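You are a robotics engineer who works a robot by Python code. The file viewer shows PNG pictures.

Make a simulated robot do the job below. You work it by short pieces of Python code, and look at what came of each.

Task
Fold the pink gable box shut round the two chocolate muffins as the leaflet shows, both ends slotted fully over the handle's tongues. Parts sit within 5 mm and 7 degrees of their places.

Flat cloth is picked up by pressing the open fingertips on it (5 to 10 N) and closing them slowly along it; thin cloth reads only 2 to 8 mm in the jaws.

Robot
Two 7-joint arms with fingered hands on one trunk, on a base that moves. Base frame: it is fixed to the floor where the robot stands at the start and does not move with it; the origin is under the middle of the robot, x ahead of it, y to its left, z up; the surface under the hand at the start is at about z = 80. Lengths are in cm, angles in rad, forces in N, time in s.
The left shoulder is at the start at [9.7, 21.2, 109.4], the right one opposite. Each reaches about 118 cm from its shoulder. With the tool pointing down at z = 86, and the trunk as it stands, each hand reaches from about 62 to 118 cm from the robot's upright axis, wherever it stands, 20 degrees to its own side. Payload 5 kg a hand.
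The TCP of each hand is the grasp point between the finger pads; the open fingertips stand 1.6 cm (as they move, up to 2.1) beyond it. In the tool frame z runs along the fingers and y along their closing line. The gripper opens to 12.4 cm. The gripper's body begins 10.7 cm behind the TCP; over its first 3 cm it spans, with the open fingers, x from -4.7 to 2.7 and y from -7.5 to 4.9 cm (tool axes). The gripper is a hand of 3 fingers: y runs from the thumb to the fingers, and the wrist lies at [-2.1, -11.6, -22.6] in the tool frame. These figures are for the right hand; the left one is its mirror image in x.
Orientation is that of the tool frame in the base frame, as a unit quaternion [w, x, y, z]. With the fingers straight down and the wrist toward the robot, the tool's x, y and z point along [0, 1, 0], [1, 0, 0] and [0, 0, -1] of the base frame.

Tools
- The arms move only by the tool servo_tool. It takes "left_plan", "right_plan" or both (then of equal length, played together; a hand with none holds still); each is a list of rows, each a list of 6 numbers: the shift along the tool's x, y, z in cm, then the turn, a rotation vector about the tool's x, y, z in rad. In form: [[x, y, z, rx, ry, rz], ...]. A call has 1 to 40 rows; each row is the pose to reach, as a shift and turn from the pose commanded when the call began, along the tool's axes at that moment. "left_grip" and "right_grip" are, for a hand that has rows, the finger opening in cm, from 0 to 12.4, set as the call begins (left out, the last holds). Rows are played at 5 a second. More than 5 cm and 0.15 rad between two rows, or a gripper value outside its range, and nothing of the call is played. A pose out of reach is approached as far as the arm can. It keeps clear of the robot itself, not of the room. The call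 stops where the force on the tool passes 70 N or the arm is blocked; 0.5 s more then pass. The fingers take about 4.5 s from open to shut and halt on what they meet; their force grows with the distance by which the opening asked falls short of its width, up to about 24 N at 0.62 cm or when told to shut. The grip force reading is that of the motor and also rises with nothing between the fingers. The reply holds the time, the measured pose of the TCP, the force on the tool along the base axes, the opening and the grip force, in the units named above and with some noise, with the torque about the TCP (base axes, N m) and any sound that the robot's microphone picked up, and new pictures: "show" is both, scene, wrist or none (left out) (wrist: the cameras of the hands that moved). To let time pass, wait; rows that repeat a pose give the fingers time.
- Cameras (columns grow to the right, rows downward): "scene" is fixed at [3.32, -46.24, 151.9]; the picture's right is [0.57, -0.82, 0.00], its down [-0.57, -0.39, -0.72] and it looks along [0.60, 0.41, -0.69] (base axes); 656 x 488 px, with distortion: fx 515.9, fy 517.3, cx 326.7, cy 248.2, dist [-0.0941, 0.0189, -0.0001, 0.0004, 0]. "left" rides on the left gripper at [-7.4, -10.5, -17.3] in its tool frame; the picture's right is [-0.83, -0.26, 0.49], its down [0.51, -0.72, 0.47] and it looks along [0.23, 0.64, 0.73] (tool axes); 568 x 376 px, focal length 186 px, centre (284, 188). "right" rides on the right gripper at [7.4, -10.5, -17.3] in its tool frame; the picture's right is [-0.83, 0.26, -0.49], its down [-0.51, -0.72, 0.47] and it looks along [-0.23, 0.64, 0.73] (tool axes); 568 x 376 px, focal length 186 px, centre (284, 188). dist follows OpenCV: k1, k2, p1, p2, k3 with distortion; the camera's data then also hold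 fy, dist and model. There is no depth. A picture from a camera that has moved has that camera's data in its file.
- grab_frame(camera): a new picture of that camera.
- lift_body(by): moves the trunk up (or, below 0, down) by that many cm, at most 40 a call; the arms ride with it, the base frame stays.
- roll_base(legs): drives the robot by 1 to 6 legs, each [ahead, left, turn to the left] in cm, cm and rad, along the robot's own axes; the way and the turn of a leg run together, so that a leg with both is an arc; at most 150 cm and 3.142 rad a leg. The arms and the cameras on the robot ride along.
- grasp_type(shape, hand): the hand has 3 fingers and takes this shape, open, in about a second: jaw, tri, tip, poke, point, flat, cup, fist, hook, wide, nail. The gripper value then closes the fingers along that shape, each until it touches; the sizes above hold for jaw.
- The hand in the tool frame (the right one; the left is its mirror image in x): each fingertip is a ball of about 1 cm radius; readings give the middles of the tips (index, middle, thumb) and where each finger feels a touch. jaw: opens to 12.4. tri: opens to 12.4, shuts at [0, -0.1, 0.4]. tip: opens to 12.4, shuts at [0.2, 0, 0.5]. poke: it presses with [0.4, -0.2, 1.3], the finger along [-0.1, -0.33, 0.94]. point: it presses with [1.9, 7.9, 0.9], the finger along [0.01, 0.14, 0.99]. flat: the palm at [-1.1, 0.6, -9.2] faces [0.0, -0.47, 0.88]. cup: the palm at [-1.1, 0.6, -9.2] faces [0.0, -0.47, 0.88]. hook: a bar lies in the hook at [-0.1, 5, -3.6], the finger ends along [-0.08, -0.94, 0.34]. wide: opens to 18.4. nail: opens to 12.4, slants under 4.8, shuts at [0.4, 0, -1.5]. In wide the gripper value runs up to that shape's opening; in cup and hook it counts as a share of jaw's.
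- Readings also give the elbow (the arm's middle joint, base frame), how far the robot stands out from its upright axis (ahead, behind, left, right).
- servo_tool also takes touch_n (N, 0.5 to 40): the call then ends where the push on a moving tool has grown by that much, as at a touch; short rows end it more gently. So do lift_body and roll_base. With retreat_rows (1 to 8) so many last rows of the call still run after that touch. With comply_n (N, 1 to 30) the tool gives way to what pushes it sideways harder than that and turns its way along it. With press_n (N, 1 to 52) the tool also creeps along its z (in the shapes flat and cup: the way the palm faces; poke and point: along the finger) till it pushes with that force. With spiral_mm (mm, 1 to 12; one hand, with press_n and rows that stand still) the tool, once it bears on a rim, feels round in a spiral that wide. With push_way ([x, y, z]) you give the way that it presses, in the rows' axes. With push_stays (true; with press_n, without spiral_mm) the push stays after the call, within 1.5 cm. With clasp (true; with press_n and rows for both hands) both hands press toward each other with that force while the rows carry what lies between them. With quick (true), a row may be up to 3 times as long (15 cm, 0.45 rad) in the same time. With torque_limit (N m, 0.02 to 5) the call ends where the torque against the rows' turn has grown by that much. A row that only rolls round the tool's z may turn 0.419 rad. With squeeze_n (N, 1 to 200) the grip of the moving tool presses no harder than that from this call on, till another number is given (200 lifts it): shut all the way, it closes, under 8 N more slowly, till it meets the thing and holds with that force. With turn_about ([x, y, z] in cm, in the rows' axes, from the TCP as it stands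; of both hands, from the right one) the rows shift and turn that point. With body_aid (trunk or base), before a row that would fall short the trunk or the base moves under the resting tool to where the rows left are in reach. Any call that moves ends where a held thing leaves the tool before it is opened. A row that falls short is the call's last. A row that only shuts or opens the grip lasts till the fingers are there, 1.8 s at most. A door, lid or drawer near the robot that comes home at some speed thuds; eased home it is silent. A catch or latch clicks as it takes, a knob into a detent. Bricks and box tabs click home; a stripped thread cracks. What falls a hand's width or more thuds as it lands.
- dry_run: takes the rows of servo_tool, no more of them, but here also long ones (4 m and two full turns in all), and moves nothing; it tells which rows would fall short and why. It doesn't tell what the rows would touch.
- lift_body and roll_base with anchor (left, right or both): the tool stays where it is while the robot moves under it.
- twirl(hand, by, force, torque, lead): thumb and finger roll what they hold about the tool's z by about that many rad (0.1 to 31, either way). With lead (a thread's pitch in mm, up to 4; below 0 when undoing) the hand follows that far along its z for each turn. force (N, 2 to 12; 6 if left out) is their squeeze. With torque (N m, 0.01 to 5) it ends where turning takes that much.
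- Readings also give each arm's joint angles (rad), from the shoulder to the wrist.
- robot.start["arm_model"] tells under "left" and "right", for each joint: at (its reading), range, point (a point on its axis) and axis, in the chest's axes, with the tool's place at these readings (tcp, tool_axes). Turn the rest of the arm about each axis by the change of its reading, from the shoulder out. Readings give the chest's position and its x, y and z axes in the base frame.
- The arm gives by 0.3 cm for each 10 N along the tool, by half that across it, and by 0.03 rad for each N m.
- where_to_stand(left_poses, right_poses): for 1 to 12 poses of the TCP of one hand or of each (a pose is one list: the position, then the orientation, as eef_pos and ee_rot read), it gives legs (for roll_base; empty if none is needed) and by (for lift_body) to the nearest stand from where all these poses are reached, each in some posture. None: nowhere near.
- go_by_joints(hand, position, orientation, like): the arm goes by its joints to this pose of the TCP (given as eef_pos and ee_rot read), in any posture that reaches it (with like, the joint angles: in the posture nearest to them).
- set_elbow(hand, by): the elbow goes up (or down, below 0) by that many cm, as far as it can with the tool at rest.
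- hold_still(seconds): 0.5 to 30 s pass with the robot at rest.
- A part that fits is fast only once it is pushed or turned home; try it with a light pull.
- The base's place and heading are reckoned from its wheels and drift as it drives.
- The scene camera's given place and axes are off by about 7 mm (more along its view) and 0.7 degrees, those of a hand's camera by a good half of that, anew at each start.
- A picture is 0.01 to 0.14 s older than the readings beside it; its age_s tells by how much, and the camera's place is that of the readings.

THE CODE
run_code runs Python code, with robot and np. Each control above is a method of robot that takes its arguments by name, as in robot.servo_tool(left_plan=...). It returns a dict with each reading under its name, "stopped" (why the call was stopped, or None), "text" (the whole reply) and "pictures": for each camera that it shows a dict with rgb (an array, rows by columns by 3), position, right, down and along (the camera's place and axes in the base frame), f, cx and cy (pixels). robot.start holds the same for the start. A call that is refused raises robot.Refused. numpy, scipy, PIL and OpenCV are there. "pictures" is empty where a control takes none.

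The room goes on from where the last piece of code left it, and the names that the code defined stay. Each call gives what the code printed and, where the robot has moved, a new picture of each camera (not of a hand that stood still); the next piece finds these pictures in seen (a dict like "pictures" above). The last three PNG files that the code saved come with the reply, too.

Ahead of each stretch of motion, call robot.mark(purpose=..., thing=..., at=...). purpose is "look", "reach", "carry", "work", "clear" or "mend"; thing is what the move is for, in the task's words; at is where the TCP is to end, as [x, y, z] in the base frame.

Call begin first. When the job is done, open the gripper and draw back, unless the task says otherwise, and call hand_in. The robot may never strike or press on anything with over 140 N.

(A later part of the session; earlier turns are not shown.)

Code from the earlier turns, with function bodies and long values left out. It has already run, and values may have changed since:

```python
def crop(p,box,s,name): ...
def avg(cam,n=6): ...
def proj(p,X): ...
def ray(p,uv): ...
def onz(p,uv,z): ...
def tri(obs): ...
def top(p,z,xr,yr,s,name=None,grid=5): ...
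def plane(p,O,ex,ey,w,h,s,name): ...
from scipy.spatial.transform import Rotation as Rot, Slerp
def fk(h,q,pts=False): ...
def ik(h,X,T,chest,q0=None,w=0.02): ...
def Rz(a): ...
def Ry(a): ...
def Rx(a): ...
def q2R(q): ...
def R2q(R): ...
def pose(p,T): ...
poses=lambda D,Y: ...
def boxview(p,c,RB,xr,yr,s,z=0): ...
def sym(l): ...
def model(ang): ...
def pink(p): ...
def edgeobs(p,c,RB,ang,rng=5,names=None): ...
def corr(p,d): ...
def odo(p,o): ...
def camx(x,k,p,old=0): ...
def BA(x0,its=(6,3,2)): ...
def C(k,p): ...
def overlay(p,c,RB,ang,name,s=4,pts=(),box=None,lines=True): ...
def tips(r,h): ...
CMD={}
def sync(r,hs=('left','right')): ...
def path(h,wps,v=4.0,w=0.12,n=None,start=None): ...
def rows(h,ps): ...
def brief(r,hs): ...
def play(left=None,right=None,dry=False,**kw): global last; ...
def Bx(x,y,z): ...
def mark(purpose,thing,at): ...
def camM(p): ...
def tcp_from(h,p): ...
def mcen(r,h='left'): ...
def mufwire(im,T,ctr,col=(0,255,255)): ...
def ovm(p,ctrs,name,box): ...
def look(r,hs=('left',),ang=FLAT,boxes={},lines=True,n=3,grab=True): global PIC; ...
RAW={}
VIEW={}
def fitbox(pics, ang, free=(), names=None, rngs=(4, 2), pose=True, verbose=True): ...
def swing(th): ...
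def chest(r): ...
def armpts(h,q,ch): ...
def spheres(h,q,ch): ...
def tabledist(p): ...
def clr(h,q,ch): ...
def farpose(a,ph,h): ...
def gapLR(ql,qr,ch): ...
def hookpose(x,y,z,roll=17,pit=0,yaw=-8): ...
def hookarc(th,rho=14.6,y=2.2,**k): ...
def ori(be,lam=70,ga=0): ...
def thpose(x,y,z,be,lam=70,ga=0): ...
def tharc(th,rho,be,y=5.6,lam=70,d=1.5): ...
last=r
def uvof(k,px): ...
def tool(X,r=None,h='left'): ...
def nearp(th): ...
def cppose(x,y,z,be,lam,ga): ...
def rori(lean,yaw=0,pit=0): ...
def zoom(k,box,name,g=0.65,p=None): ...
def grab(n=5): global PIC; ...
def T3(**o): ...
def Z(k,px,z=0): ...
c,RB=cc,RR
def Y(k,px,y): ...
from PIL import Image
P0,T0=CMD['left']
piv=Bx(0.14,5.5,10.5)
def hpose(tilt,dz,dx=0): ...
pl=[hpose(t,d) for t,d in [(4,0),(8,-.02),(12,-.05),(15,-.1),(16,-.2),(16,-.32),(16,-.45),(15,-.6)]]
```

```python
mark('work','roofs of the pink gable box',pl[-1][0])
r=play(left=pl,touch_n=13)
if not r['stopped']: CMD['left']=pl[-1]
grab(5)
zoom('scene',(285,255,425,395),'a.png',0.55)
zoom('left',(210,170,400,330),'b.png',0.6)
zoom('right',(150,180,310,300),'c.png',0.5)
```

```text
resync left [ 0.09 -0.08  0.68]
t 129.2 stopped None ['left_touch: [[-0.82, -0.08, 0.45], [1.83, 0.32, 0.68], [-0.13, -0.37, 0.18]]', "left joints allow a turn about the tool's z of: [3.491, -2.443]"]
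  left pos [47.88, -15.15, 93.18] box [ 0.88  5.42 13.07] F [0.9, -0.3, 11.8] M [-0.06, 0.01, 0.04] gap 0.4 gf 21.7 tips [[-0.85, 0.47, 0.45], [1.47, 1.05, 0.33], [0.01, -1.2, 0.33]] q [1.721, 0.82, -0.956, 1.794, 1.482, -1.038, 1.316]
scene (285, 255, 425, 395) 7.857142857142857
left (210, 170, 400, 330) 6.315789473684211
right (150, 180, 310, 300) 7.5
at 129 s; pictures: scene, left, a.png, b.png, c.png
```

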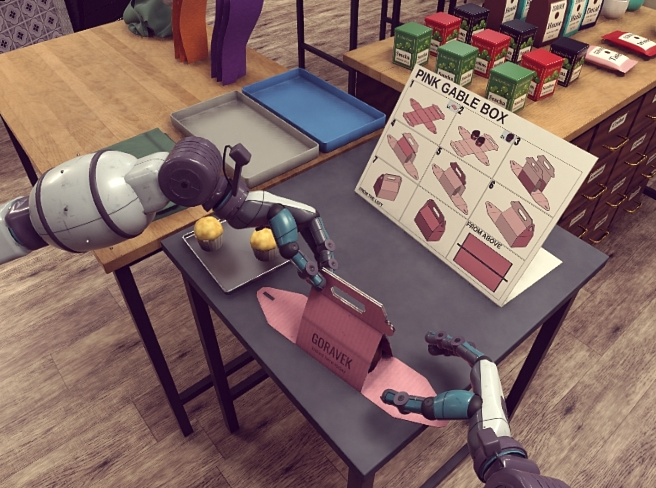

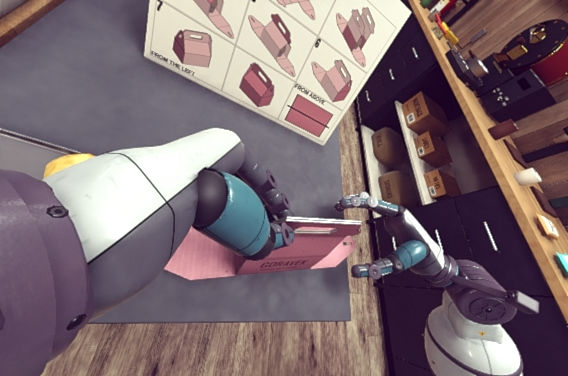

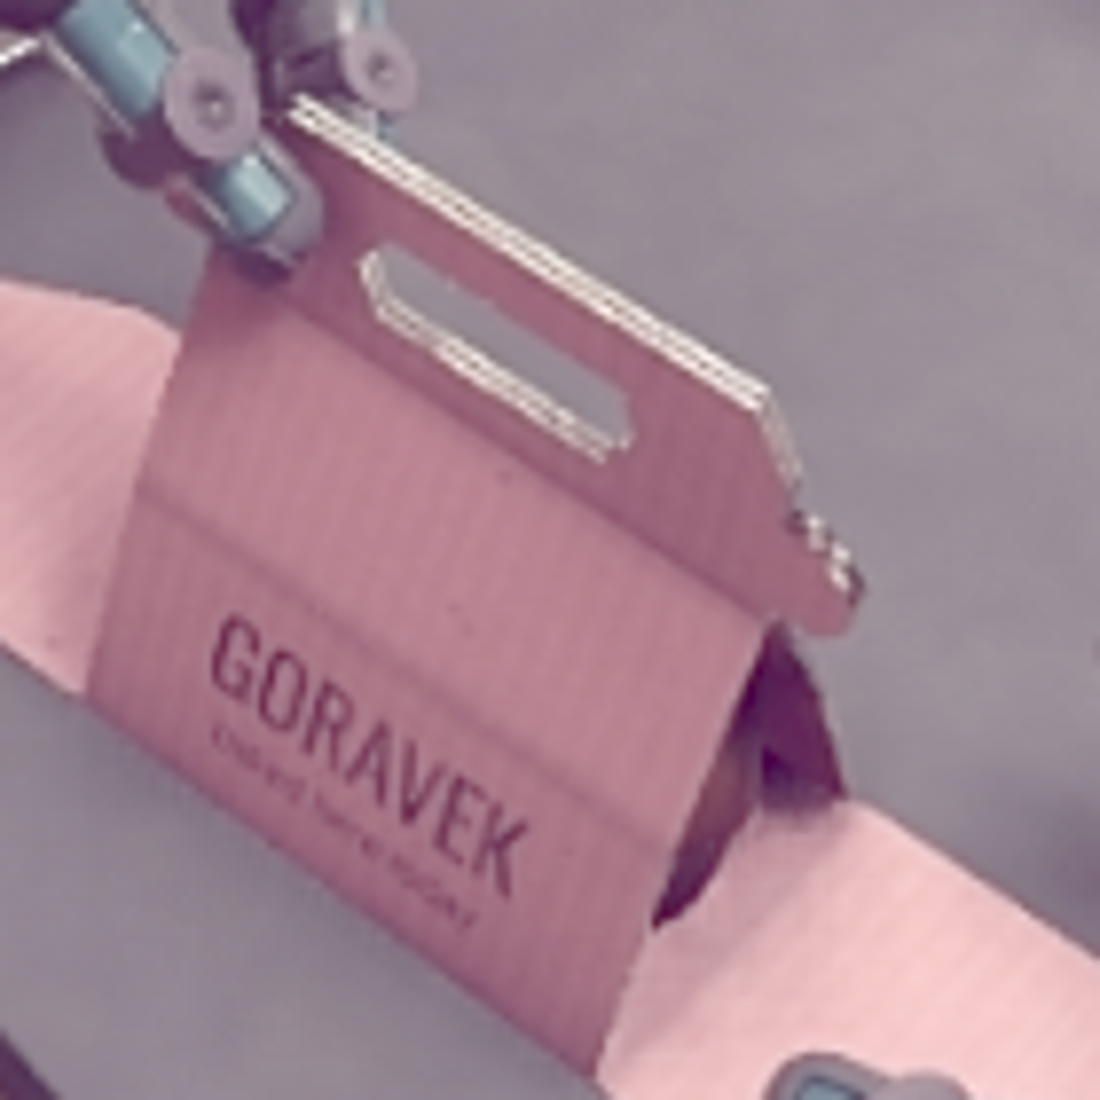

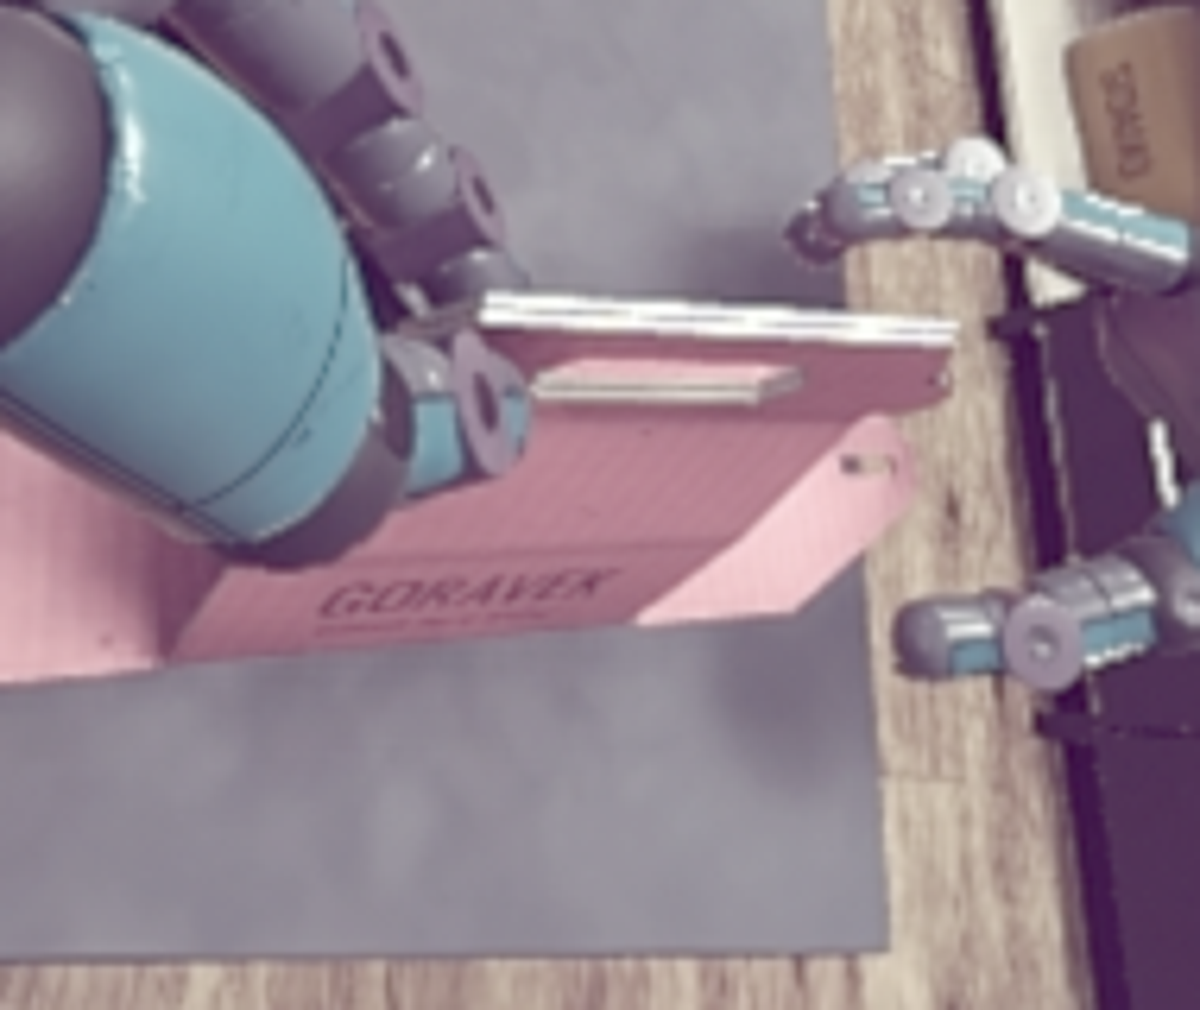

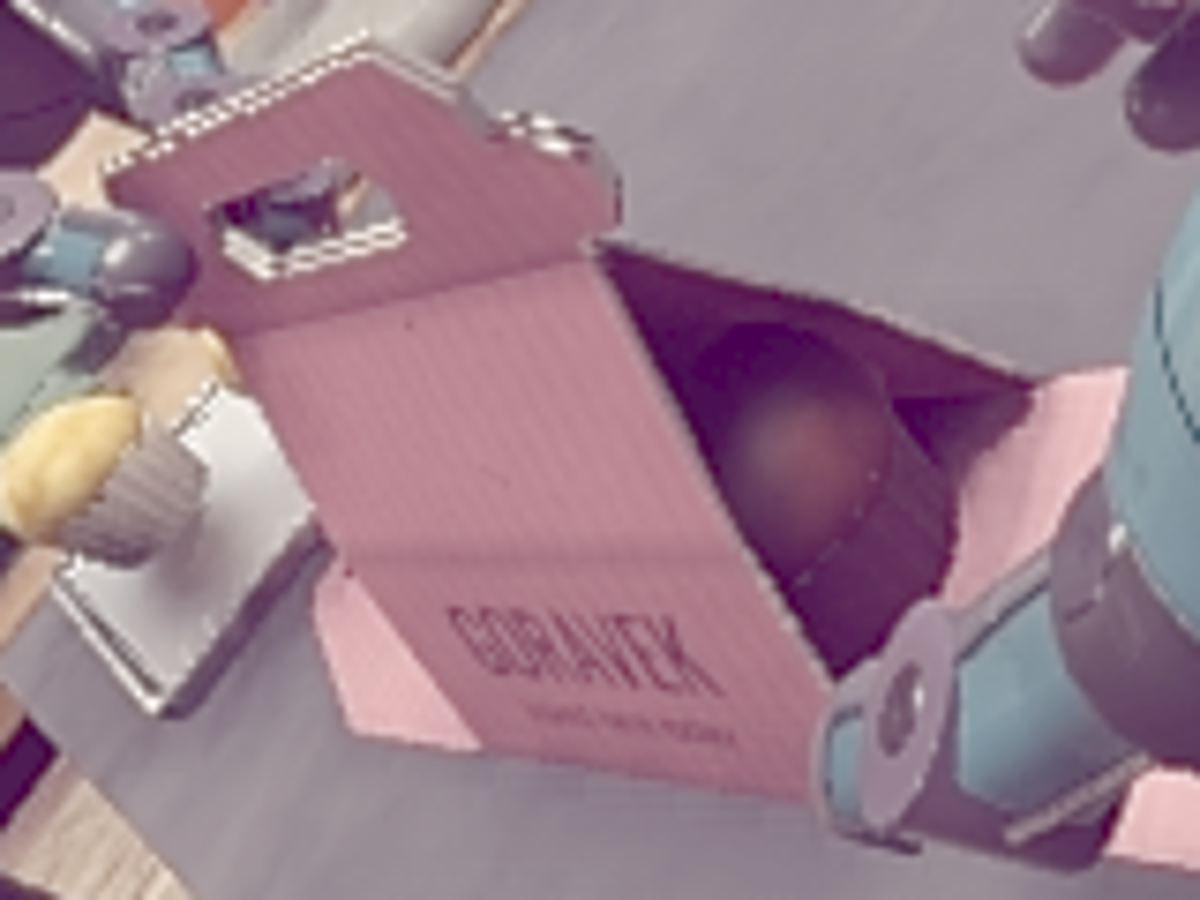

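```python
from PIL import ImageDraw
def draw(k,box,name,polys=(),balls=(),g=0.5):
    zoom(k,box,name,g);im=Image.open(name).convert('RGB');d=ImageDraw.Draw(im);b,s=VIEW[k];p=PIC[k]
    f=lambda X:(proj(p,np.atleast_2d(X))+0.5-np.array(b[:2]))*s
    for P in polys:
        u=f(np.array([Bx(*x) for x in P]));d.line([tuple(x) for x in u],fill=(0,255,0),width=1)
    for X,rr in balls:
        X=Bx(*X);u=f(X)[0];v=f(X+rr*np.array(p['right']))[0];R=np.linalg.norm(u-v);d.ellipse([u[0]-R,u[1]-R,u[0]+R,u[1]+R],outline=(0,255,255))
    im.save(name)
a=np.linspace(0,2*np.pi,40)
ring=lambda x,y,z,r:[(x+r*np.cos(t),y+r*np.sin(t),z) for t in a]
polys=[ring(0,-3.45,0.1,2.3),ring(0,-3.45,3.4,2.9),ring(0,-3.45,4.6,2.3),ring(0,-3.45,5.4,1.0),[(-4.4,-7,0),(-2.35,-7,5.53),(0.14,-7,10.5),(2.7,-7,5.7),(4.4,-7,0)]]
draw('right',(150,180,310,300),'c.png',polys,[((-0.8,-6.3,6.1),.8)])
draw('scene',(285,255,425,395),'a.png',polys,[((-0.8,-6.3,6.1),.8)])
```

```text
right (150, 180, 310, 300) 7.5
scene (285, 255, 425, 395) 7.857142857142857
at 129 s; pictures: c.png, a.png
```

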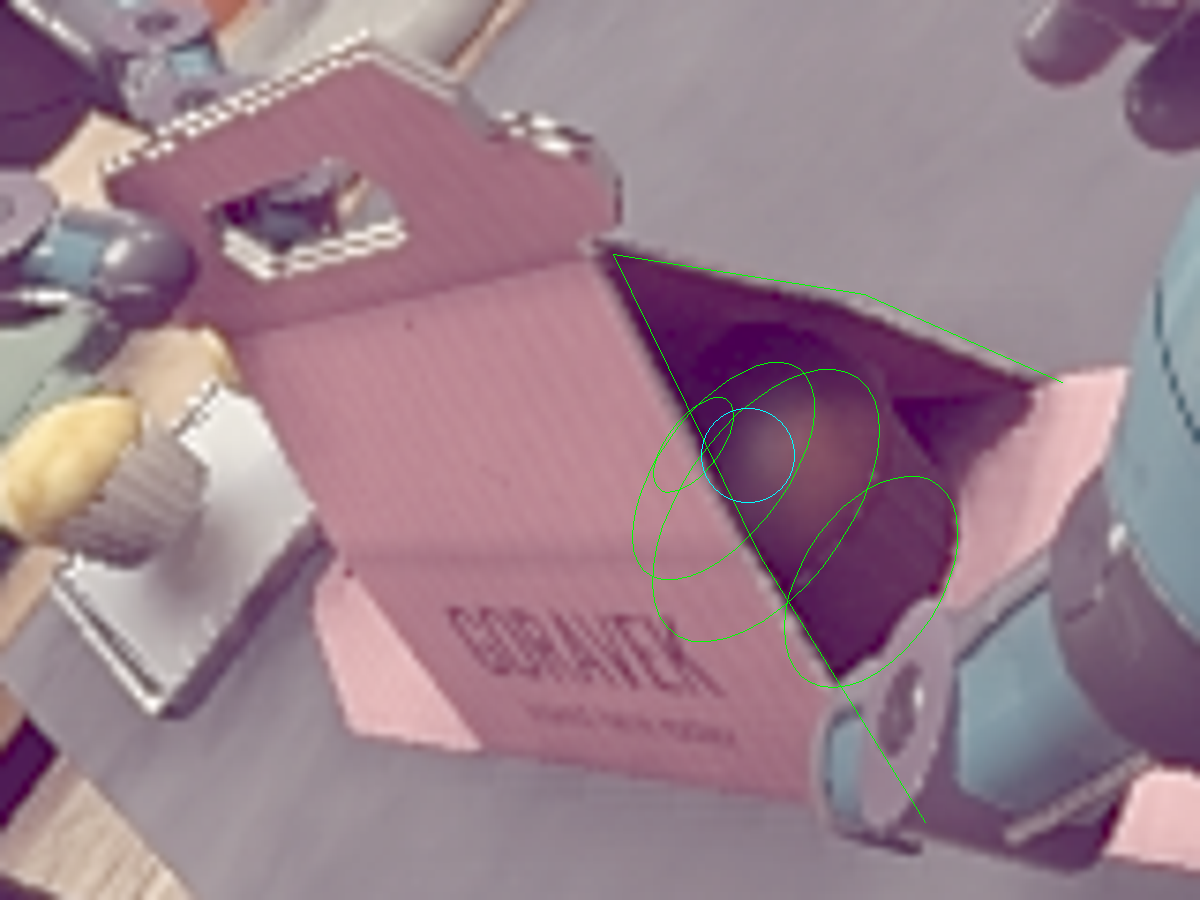

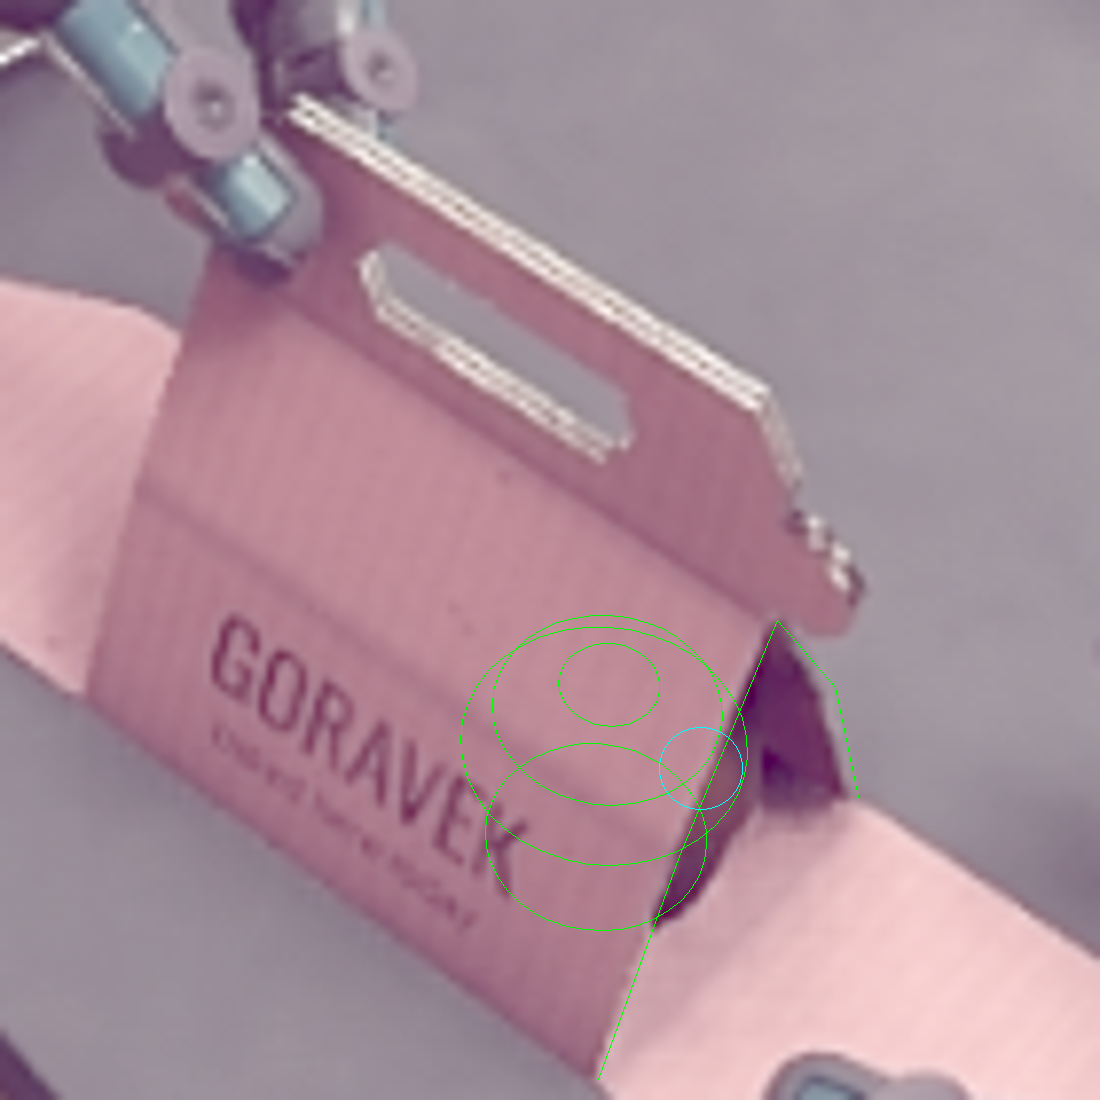

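```python
LCMD=CMD['left']
mark('reach','near roof crease of the pink gable box',Bx(-0.6,-6.6,6.4))
r=robot.grasp_type(shape='poke',hand='right');last=r
print(r['text'])
print([RB.T@(t-c) for t in tips(r,'right')])
grab(3)
zoom('scene',(340,290,540,470),'a.png',0.6)
zoom('right',(150,100,450,330),'c.png',0.6)
```

```text
time: 130.8
left_eef_pos: [47.88, -15.15, 93.17]
left_ee_rot: [0.181, 0.582, 0.655, -0.446]
left_wrist_force: [0.3, -0.2, 12.0]
left_moment: [-0.02, -0.01, 0.0]
left_finger_gap: 0.4
left_gripper_force: 22.5
left_shape: wide
left_fingertips: [[-0.85, 0.47, 0.45], [1.47, 1.05, 0.33], [0.01, -1.2, 0.33]]
left_touch: [[-0.85, -0.17, 0.39], [1.68, 0.33, 0.68], [-0.08, -0.42, 0.19]]
left_joint angles: [1.721, 0.82, -0.955, 1.794, 1.482, -1.037, 1.316]
left_elbow: [14.58, 36.8, 95.36]
right_eef_pos: [45.58, -33.1, 86.56]
right_ee_rot: [-0.376, 0.608, 0.564, 0.412]
right_wrist_force: [-0.6, -1.1, -0.4]
right_moment: [-0.01, -0.03, -0.04]
right_finger_gap: 0.0
right_gripper_force: 0.1
right_shape: poke
right_fingertips: [[0.42, 0.58, 0.52], [-1.27, -0.35, -5.54], [1.39, -0.11, -4.74]]
right_joint angles: [1.049, 0.63, -0.26, 1.855, -1.78, 0.899, -2.353]
right_elbow: [-6.98, -64.82, 74.79]
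trunk travel left (down, up): [-28.3, 28.1]
robot x, y, heading: [-31.91, -13.86, -0.083]
stands out: [86.7, 29.7, 63.7, 57.8]
chest position: [-23.49, -14.72, 110.52]
chest axes: [[0.8087, -0.0679, -0.5843], [0.0838, 0.9965, 0.0002], [0.5822, -0.0491, 0.8116]]
[array([  1.15, -12.02,   6.65]), array([  0.41, -18.3 ,   7.36]), array([  0.58, -16.55,   9.52])]
scene (340, 290, 540, 470) 6.0
right (150, 100, 450, 330) 4.0
at 131 s; pictures: scene, right, a.png, c.png
```

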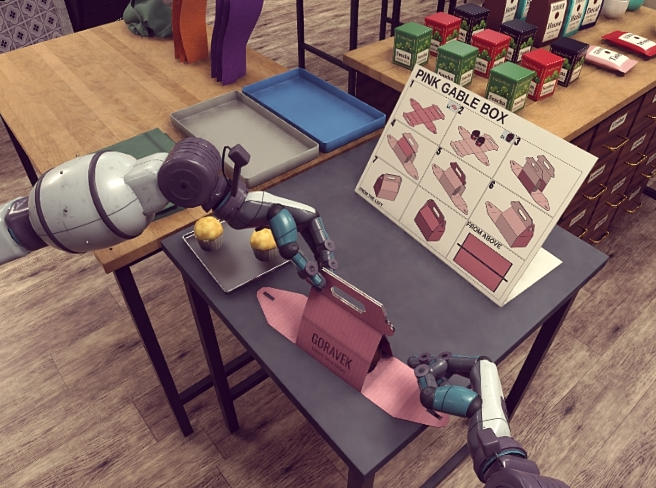

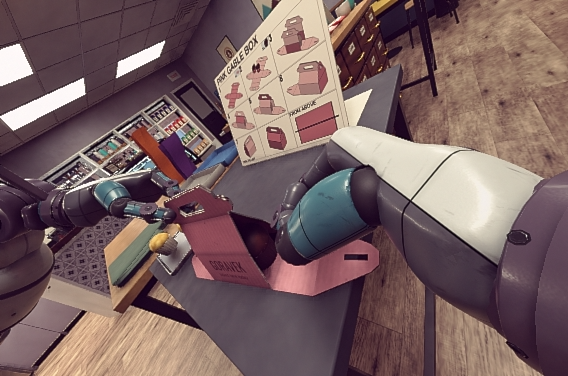

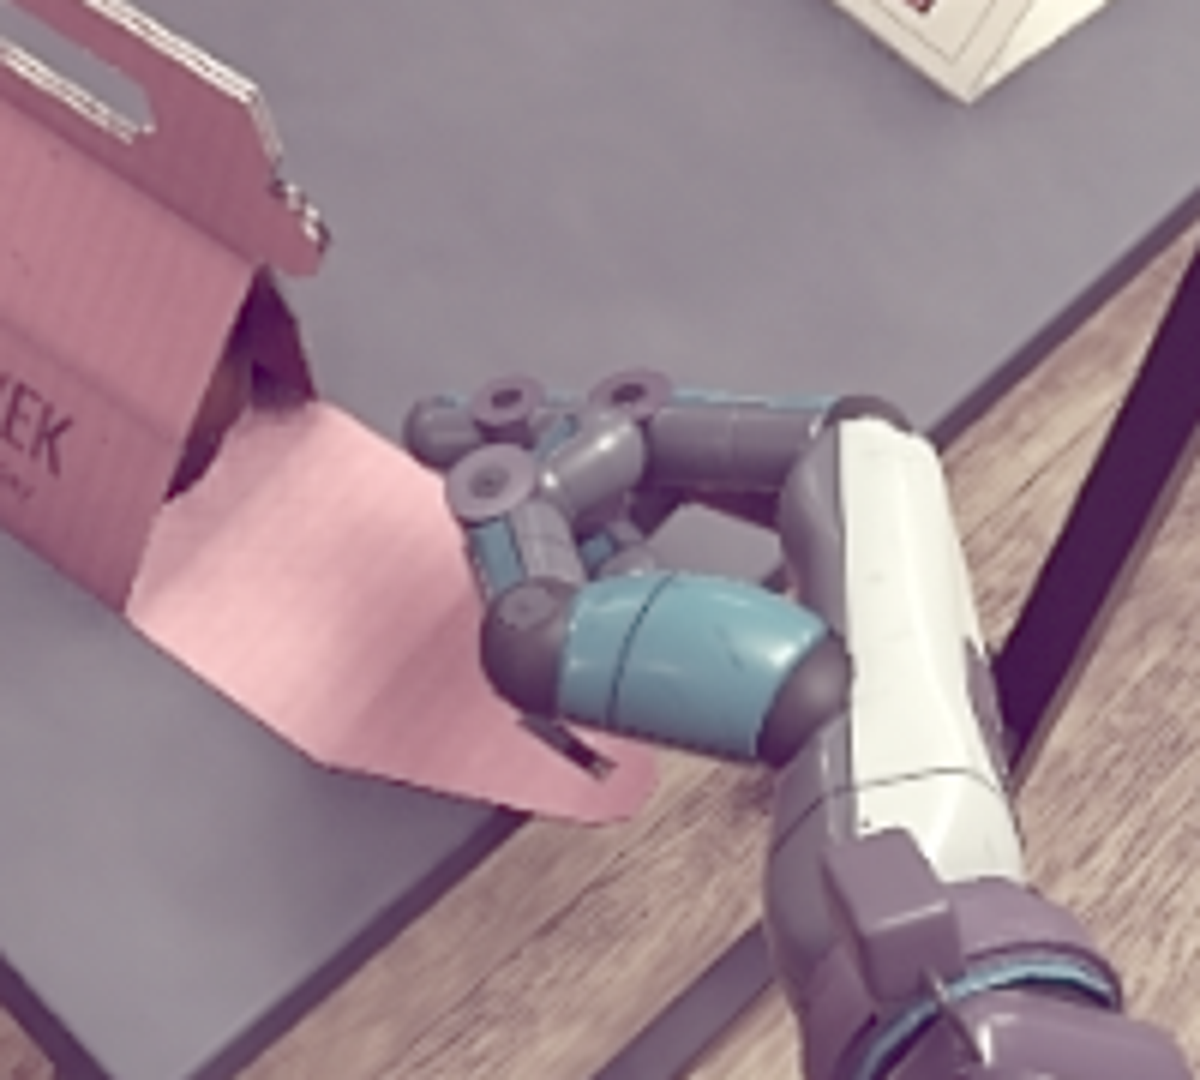

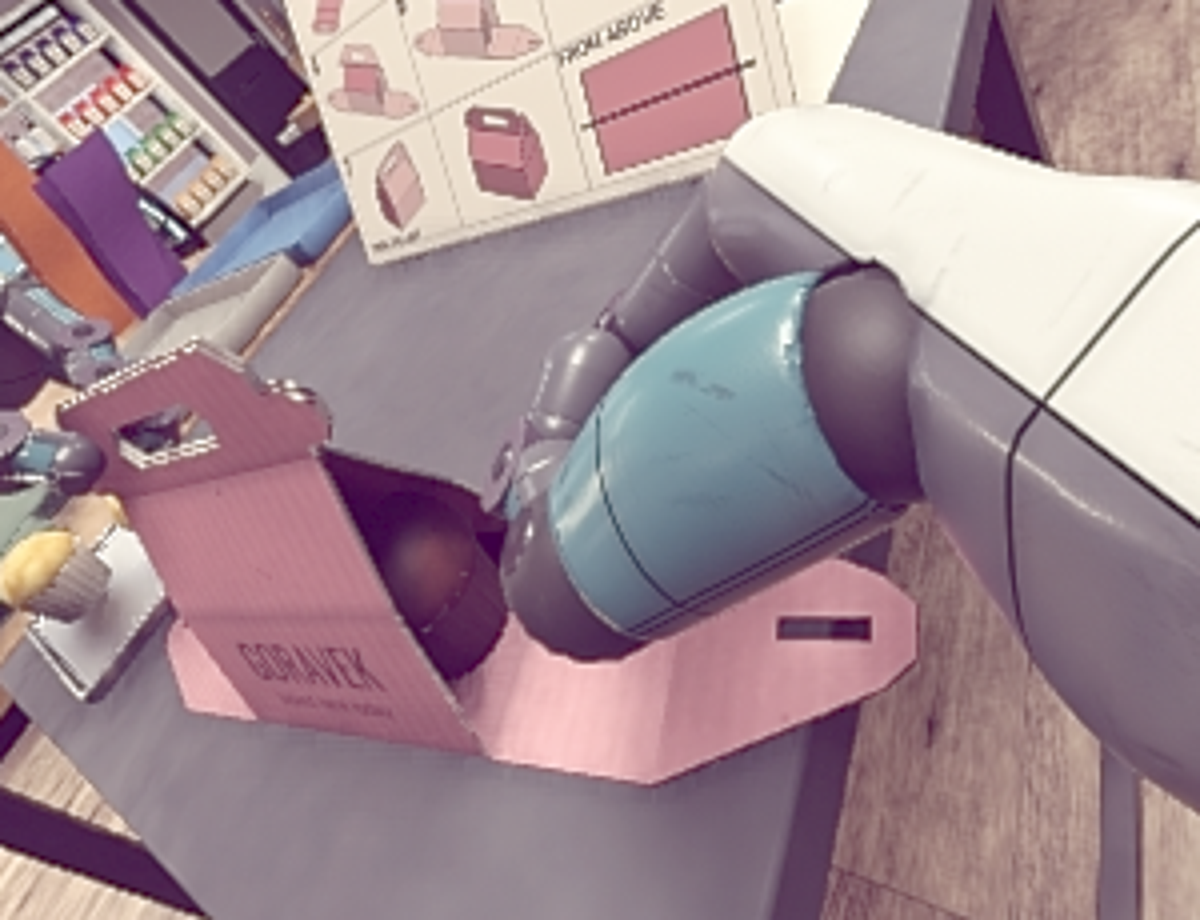

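```python
print('knuckle',T3(scene=(488,483),right=(500,462)))
CMD['left']=LCMD
TIPR=np.array([0.42,0.58,0.52])
def rp(x,y,z,T=None):
    T=rori(68) if T is None else T
    return (Bx(x,y,z)-T@TIPR,T)
print('cmd tip',RB.T@(CMD['right'][0]+CMD['right'][1]@TIPR-c))
pr=[rp(*p) for p in [(0.5,-10.3,6.7),(0.1,-8.7,6.7),(-0.25,-7.4,6.6),(-0.6,-6.6,6.4),(-1.05,-6.25,6.05),(-1.45,-6.22,5.75),(-1.85,-6.22,5.6),(-2.2,-6.22,5.55),(-2.5,-6.22,5.55),(-2.65,-6.22,5.55)]]
pl=[hpose(15,-.6)]*6+[hpose(13,-.65,-.03),hpose(10,-.72,-.07),hpose(6,-.8,-.11),hpose(2,-.9,-.14)]
t=play(left=pl,right=pr,dry=True)
if 'every row' in t:
    mark('work','near roof crease of the pink gable box',pr[-1][0])
    r=play(left=pl,right=pr,touch_n=8)
    if not r['stopped']: CMD['left']=pl[-1];CMD['right']=pr[-1]
    print([RB.T@(t-c) for t in tips(r,'right')])
    grab(5)
    zoom('scene',(285,255,425,395),'a.png',0.55)
    zoom('left',(210,170,400,330),'b.png',0.6)
    zoom('right',(150,160,340,310),'c.png',0.5)
```

```text
knuckle (array([ -1.44, -14.72,  10.46]), [array([ 0.3, -0.2]), array([-0.1,  0.6])])
cmd tip [  0.97 -11.96   6.69]
dry 10 every row is in reach
left fingertips at the last pose, as now bent (base frame): [[47.5, -16.0, 92.7], [47.8, -14.5, 90.8], [45.8, -15.2, 92.3]]
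right fingertips at the last pose, as now bent (base frame): [[43.2, -26.4, 85.7], [41.5, -32.5, 86.3], [42.0, -30.9, 88.6]]
  resync left [-0.1   0.    0.66]
t 134.9 stopped None ['left_touch: [[-0.9, 0.06, 0.37], [1.48, 0.12, 0.19], [-0.24, -0.28, 0.32]]', "left joints allow a turn about the tool's z of: [3.665, -2.269]", "right joints allow a turn about the tool's z of: [6.283, -0.349]"]
  left pos [46.98, -14.99, 92.94] box [-0.03  5.48 12.83] F [1.3, 0.6, 11.8] M [-0.08, 0.03, 0.06] gap 0.44 gf 21.9 tips [[-0.93, 0.68, 0.39], [1.48, 0.9, 0.32], [-0.07, -1.1, 0.23]] q [1.66, 0.876, -0.949, 1.902, 1.325, -0.862, 1.295]
  right pos [42.62, -27.01, 85.4] box [-3.03 -6.95  5.29] F [-0.6, 0.2, 0.2] M [0.03, 0.01, 0.0] gap 0.0 gf 0.1 tips [[0.46, 0.13, 0.44], [-1.31, -0.41, -5.67], [0.88, -0.5, -4.96]] q [0.993, 0.592, -0.312, 1.983, -1.972, 0.853, -2.183]
[array([-2.9 , -6.37,  5.55]), array([ -3.41, -12.71,   6.18]), array([ -3.52, -11.23,   7.95])]
scene (285, 255, 425, 395) 7.857142857142857
left (210, 170, 400, 330) 6.315789473684211
right (150, 160, 340, 310) 6.315789473684211
at 135 s; pictures: scene, right, left, a.png, b.png, c.png
```

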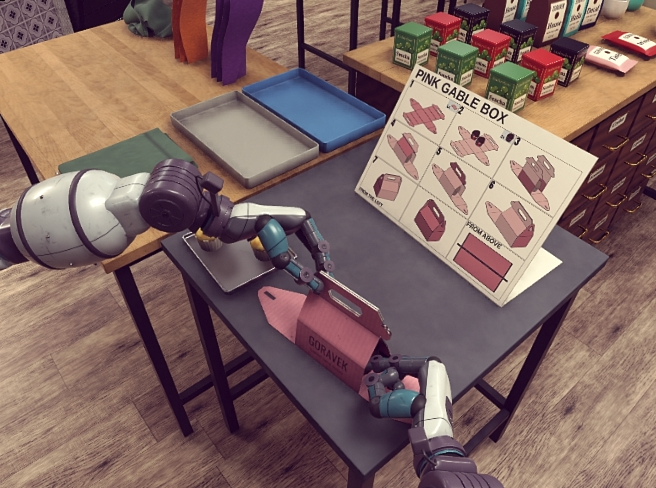

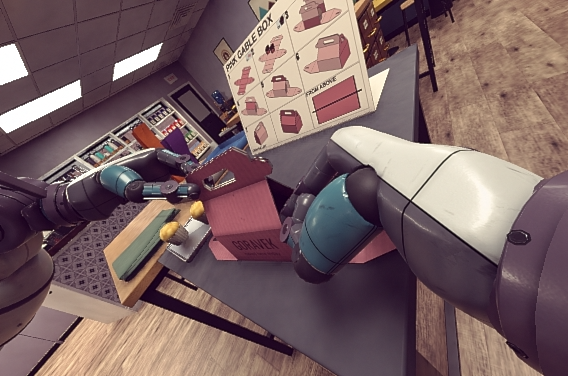

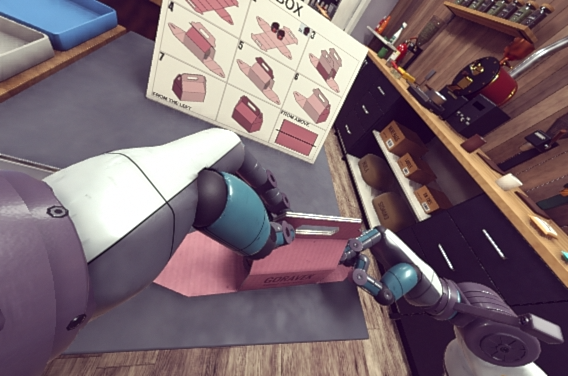

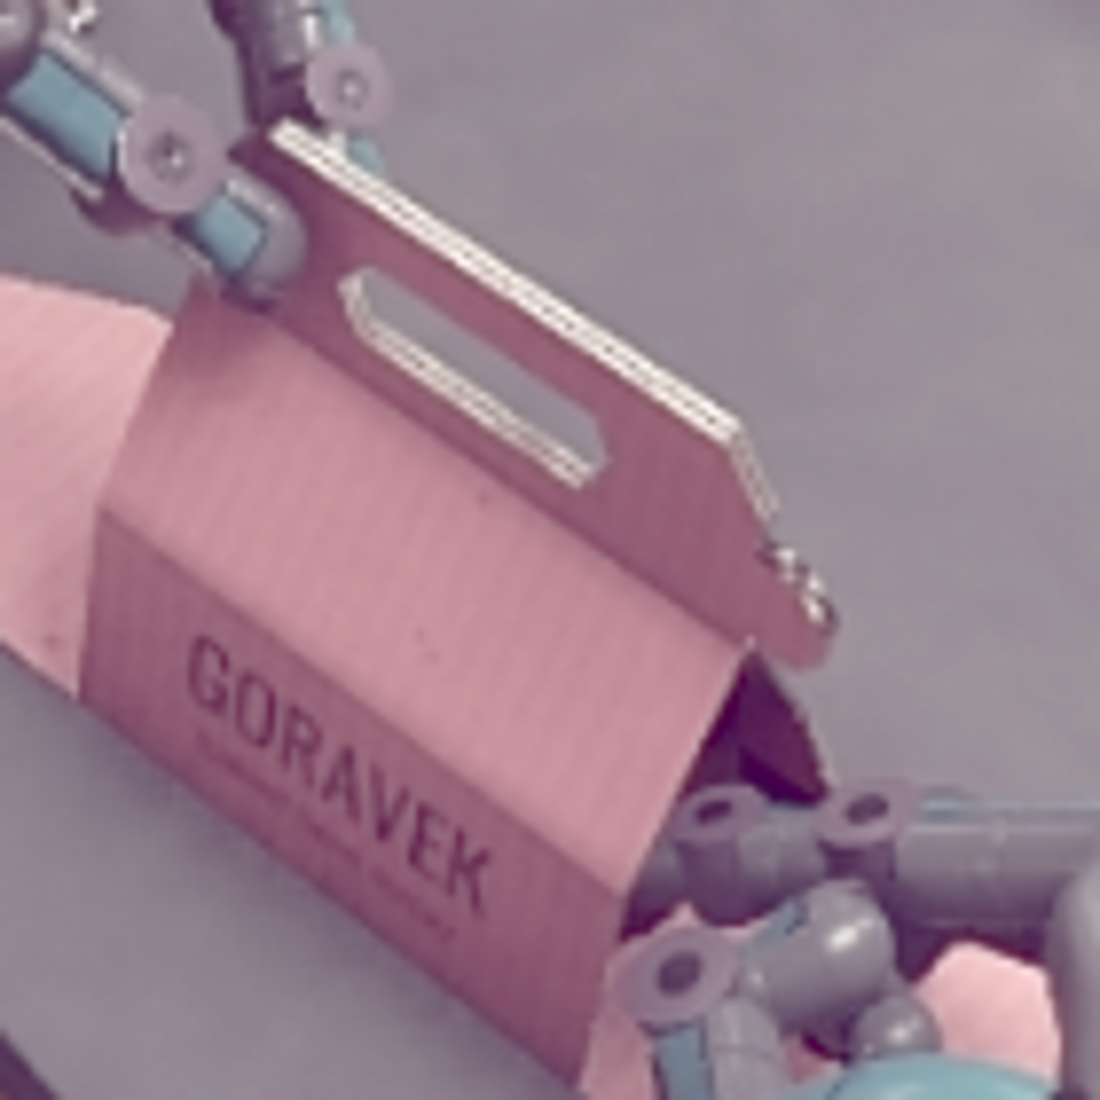

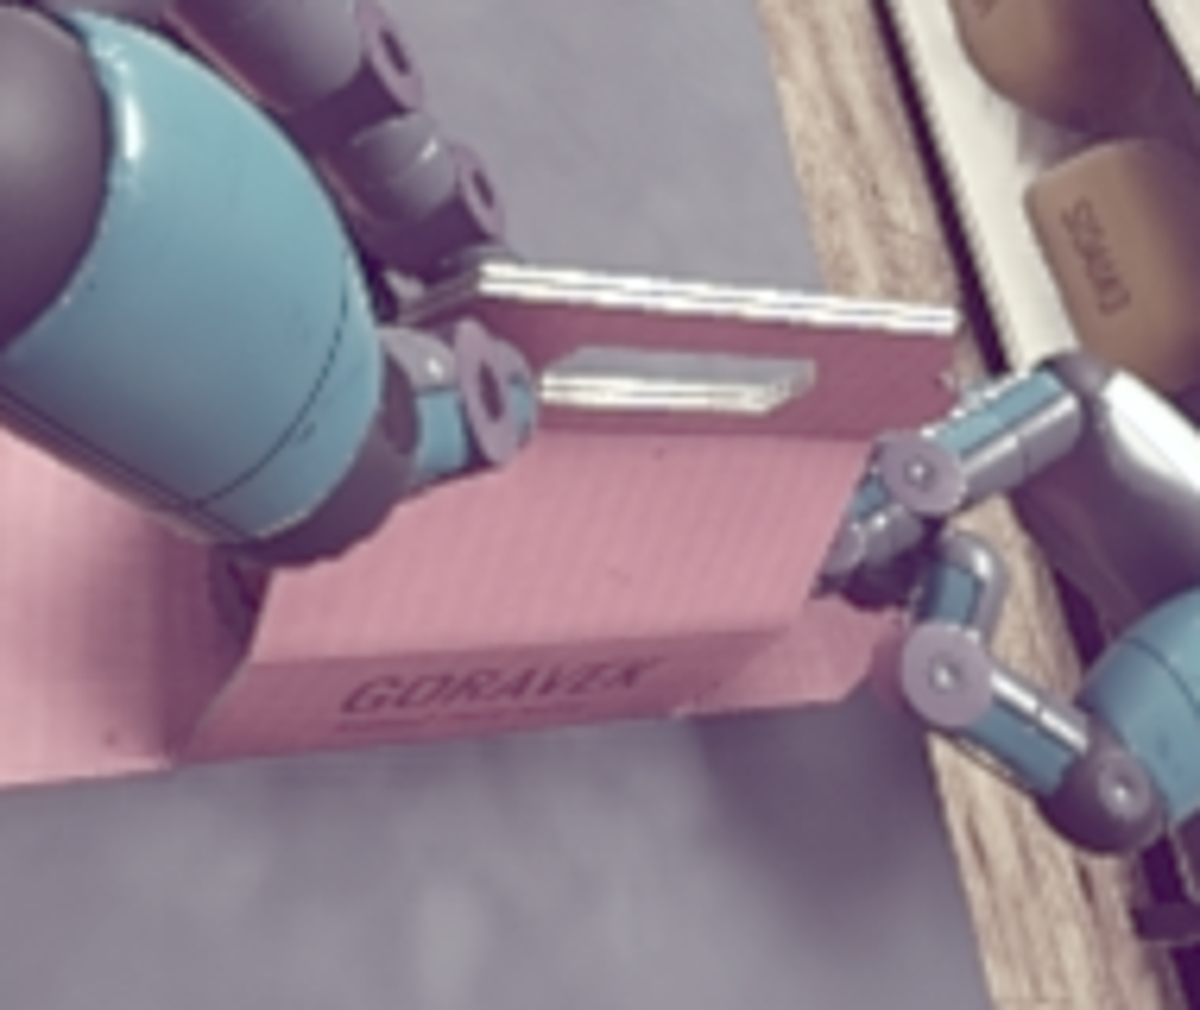

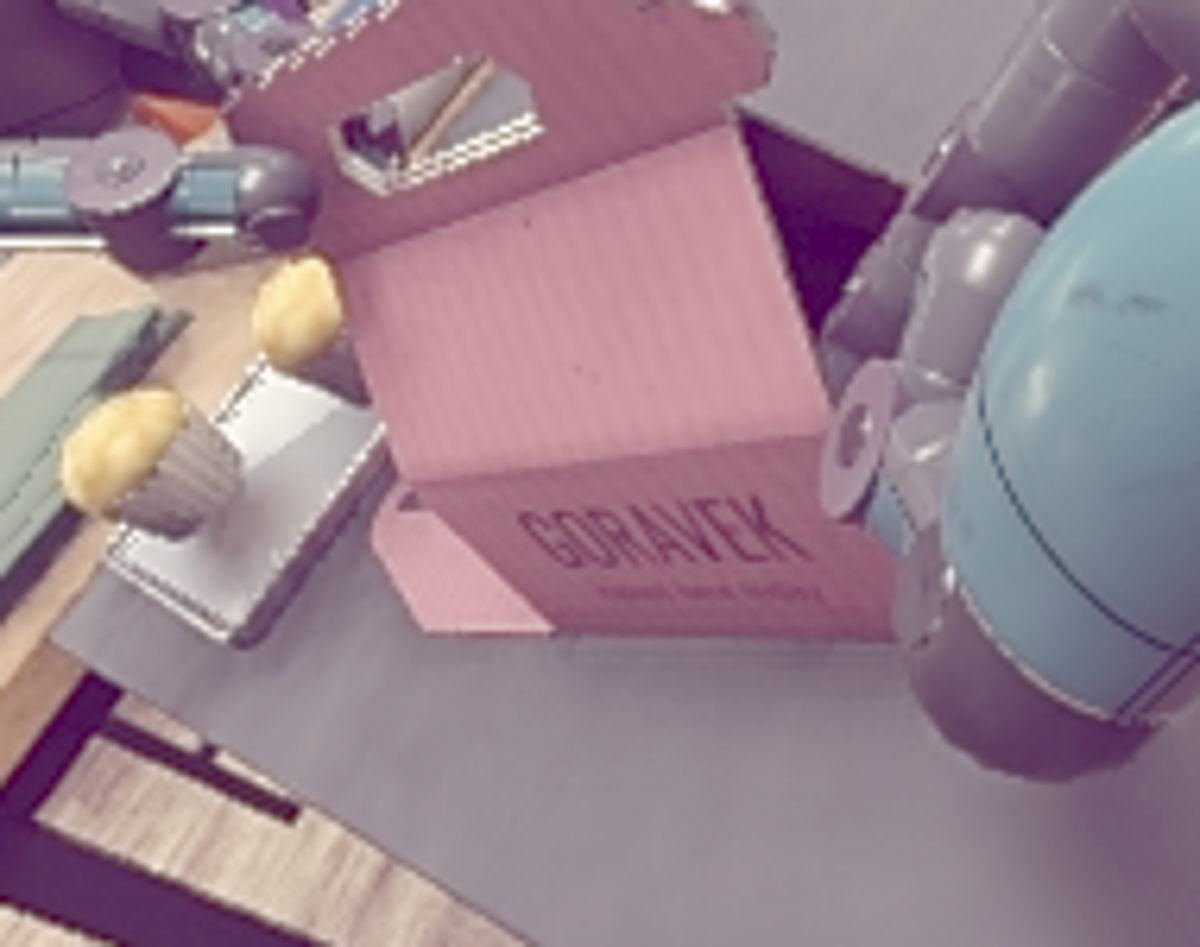

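```python
print('near crease L',T3(scene=(103,510),left=(250,663),right=(400,482)))
print('near crease R',T3(scene=(622,897),left=(790,627)))
print('ridge R',T3(scene=(747,652),right=(735,122)))
print('handle top R',T3(scene=(735,438),left=(952,332)))
print('handle top L',T3(scene=(274,135),left=(478,288)))
print('base L',T3(scene=(80,700),left=(172,768),right=(555,632)))
print('base R',T3(scene=(578,1098),left=(675,712)))
res=fitbox([PIC[k] for k in PIC],[110,118,95,97,130,85,0,0],names=('L','R'))
look(r,('left','right'),[110,118,95,97,130,85,0,0],{'scene':(240,250,460,440),'left':(150,170,400,330),'right':(150,120,420,310)},grab=False)
```

```text
near crease L (array([-3.61,  6.87,  6.06]), [array([-0.4, -1.5]), array([0.8, 0.8]), array([1.1, 0.5])])
near crease R (array([-3.9 , -6.97,  5.86]), [array([ 0.3, -0.3]), array([-0.1,  0.4])])
ridge R (array([-0.96, -7.18, 10.69]), [array([-0.,  0.]), array([ 0., -0.])])
handle top R (array([ 0.03, -5.74, 14.73]), [array([-0.3,  0.3]), array([ 0.1, -0.4])])
handle top L (array([ 0.32,  5.5 , 14.68]), [array([ 0.1, -0.2]), array([-0.1,  0.3])])
base L (array([-4.53,  6.95,  0.23]), [array([-0.2, -1. ]), array([0.4, 0.5]), array([0.6, 0.3])])
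base R (array([-4.87, -7.13,  0.05]), [array([ 0.8, -0.6]), array([-0.2,  1. ])])
fit [ 46.34 -20.47  80.11] -7.17 [110. 118.  95.  97. 130.  85.   0.   0.] n [31, 24, 17] inl 50
scene ((240, 250, 460, 440), 5.454545454545454)
left ((150, 170, 400, 330), 4.8)
right ((150, 120, 420, 310), 4.444444444444445)
at 135 s; pictures: a.png, b.png, c.png
```

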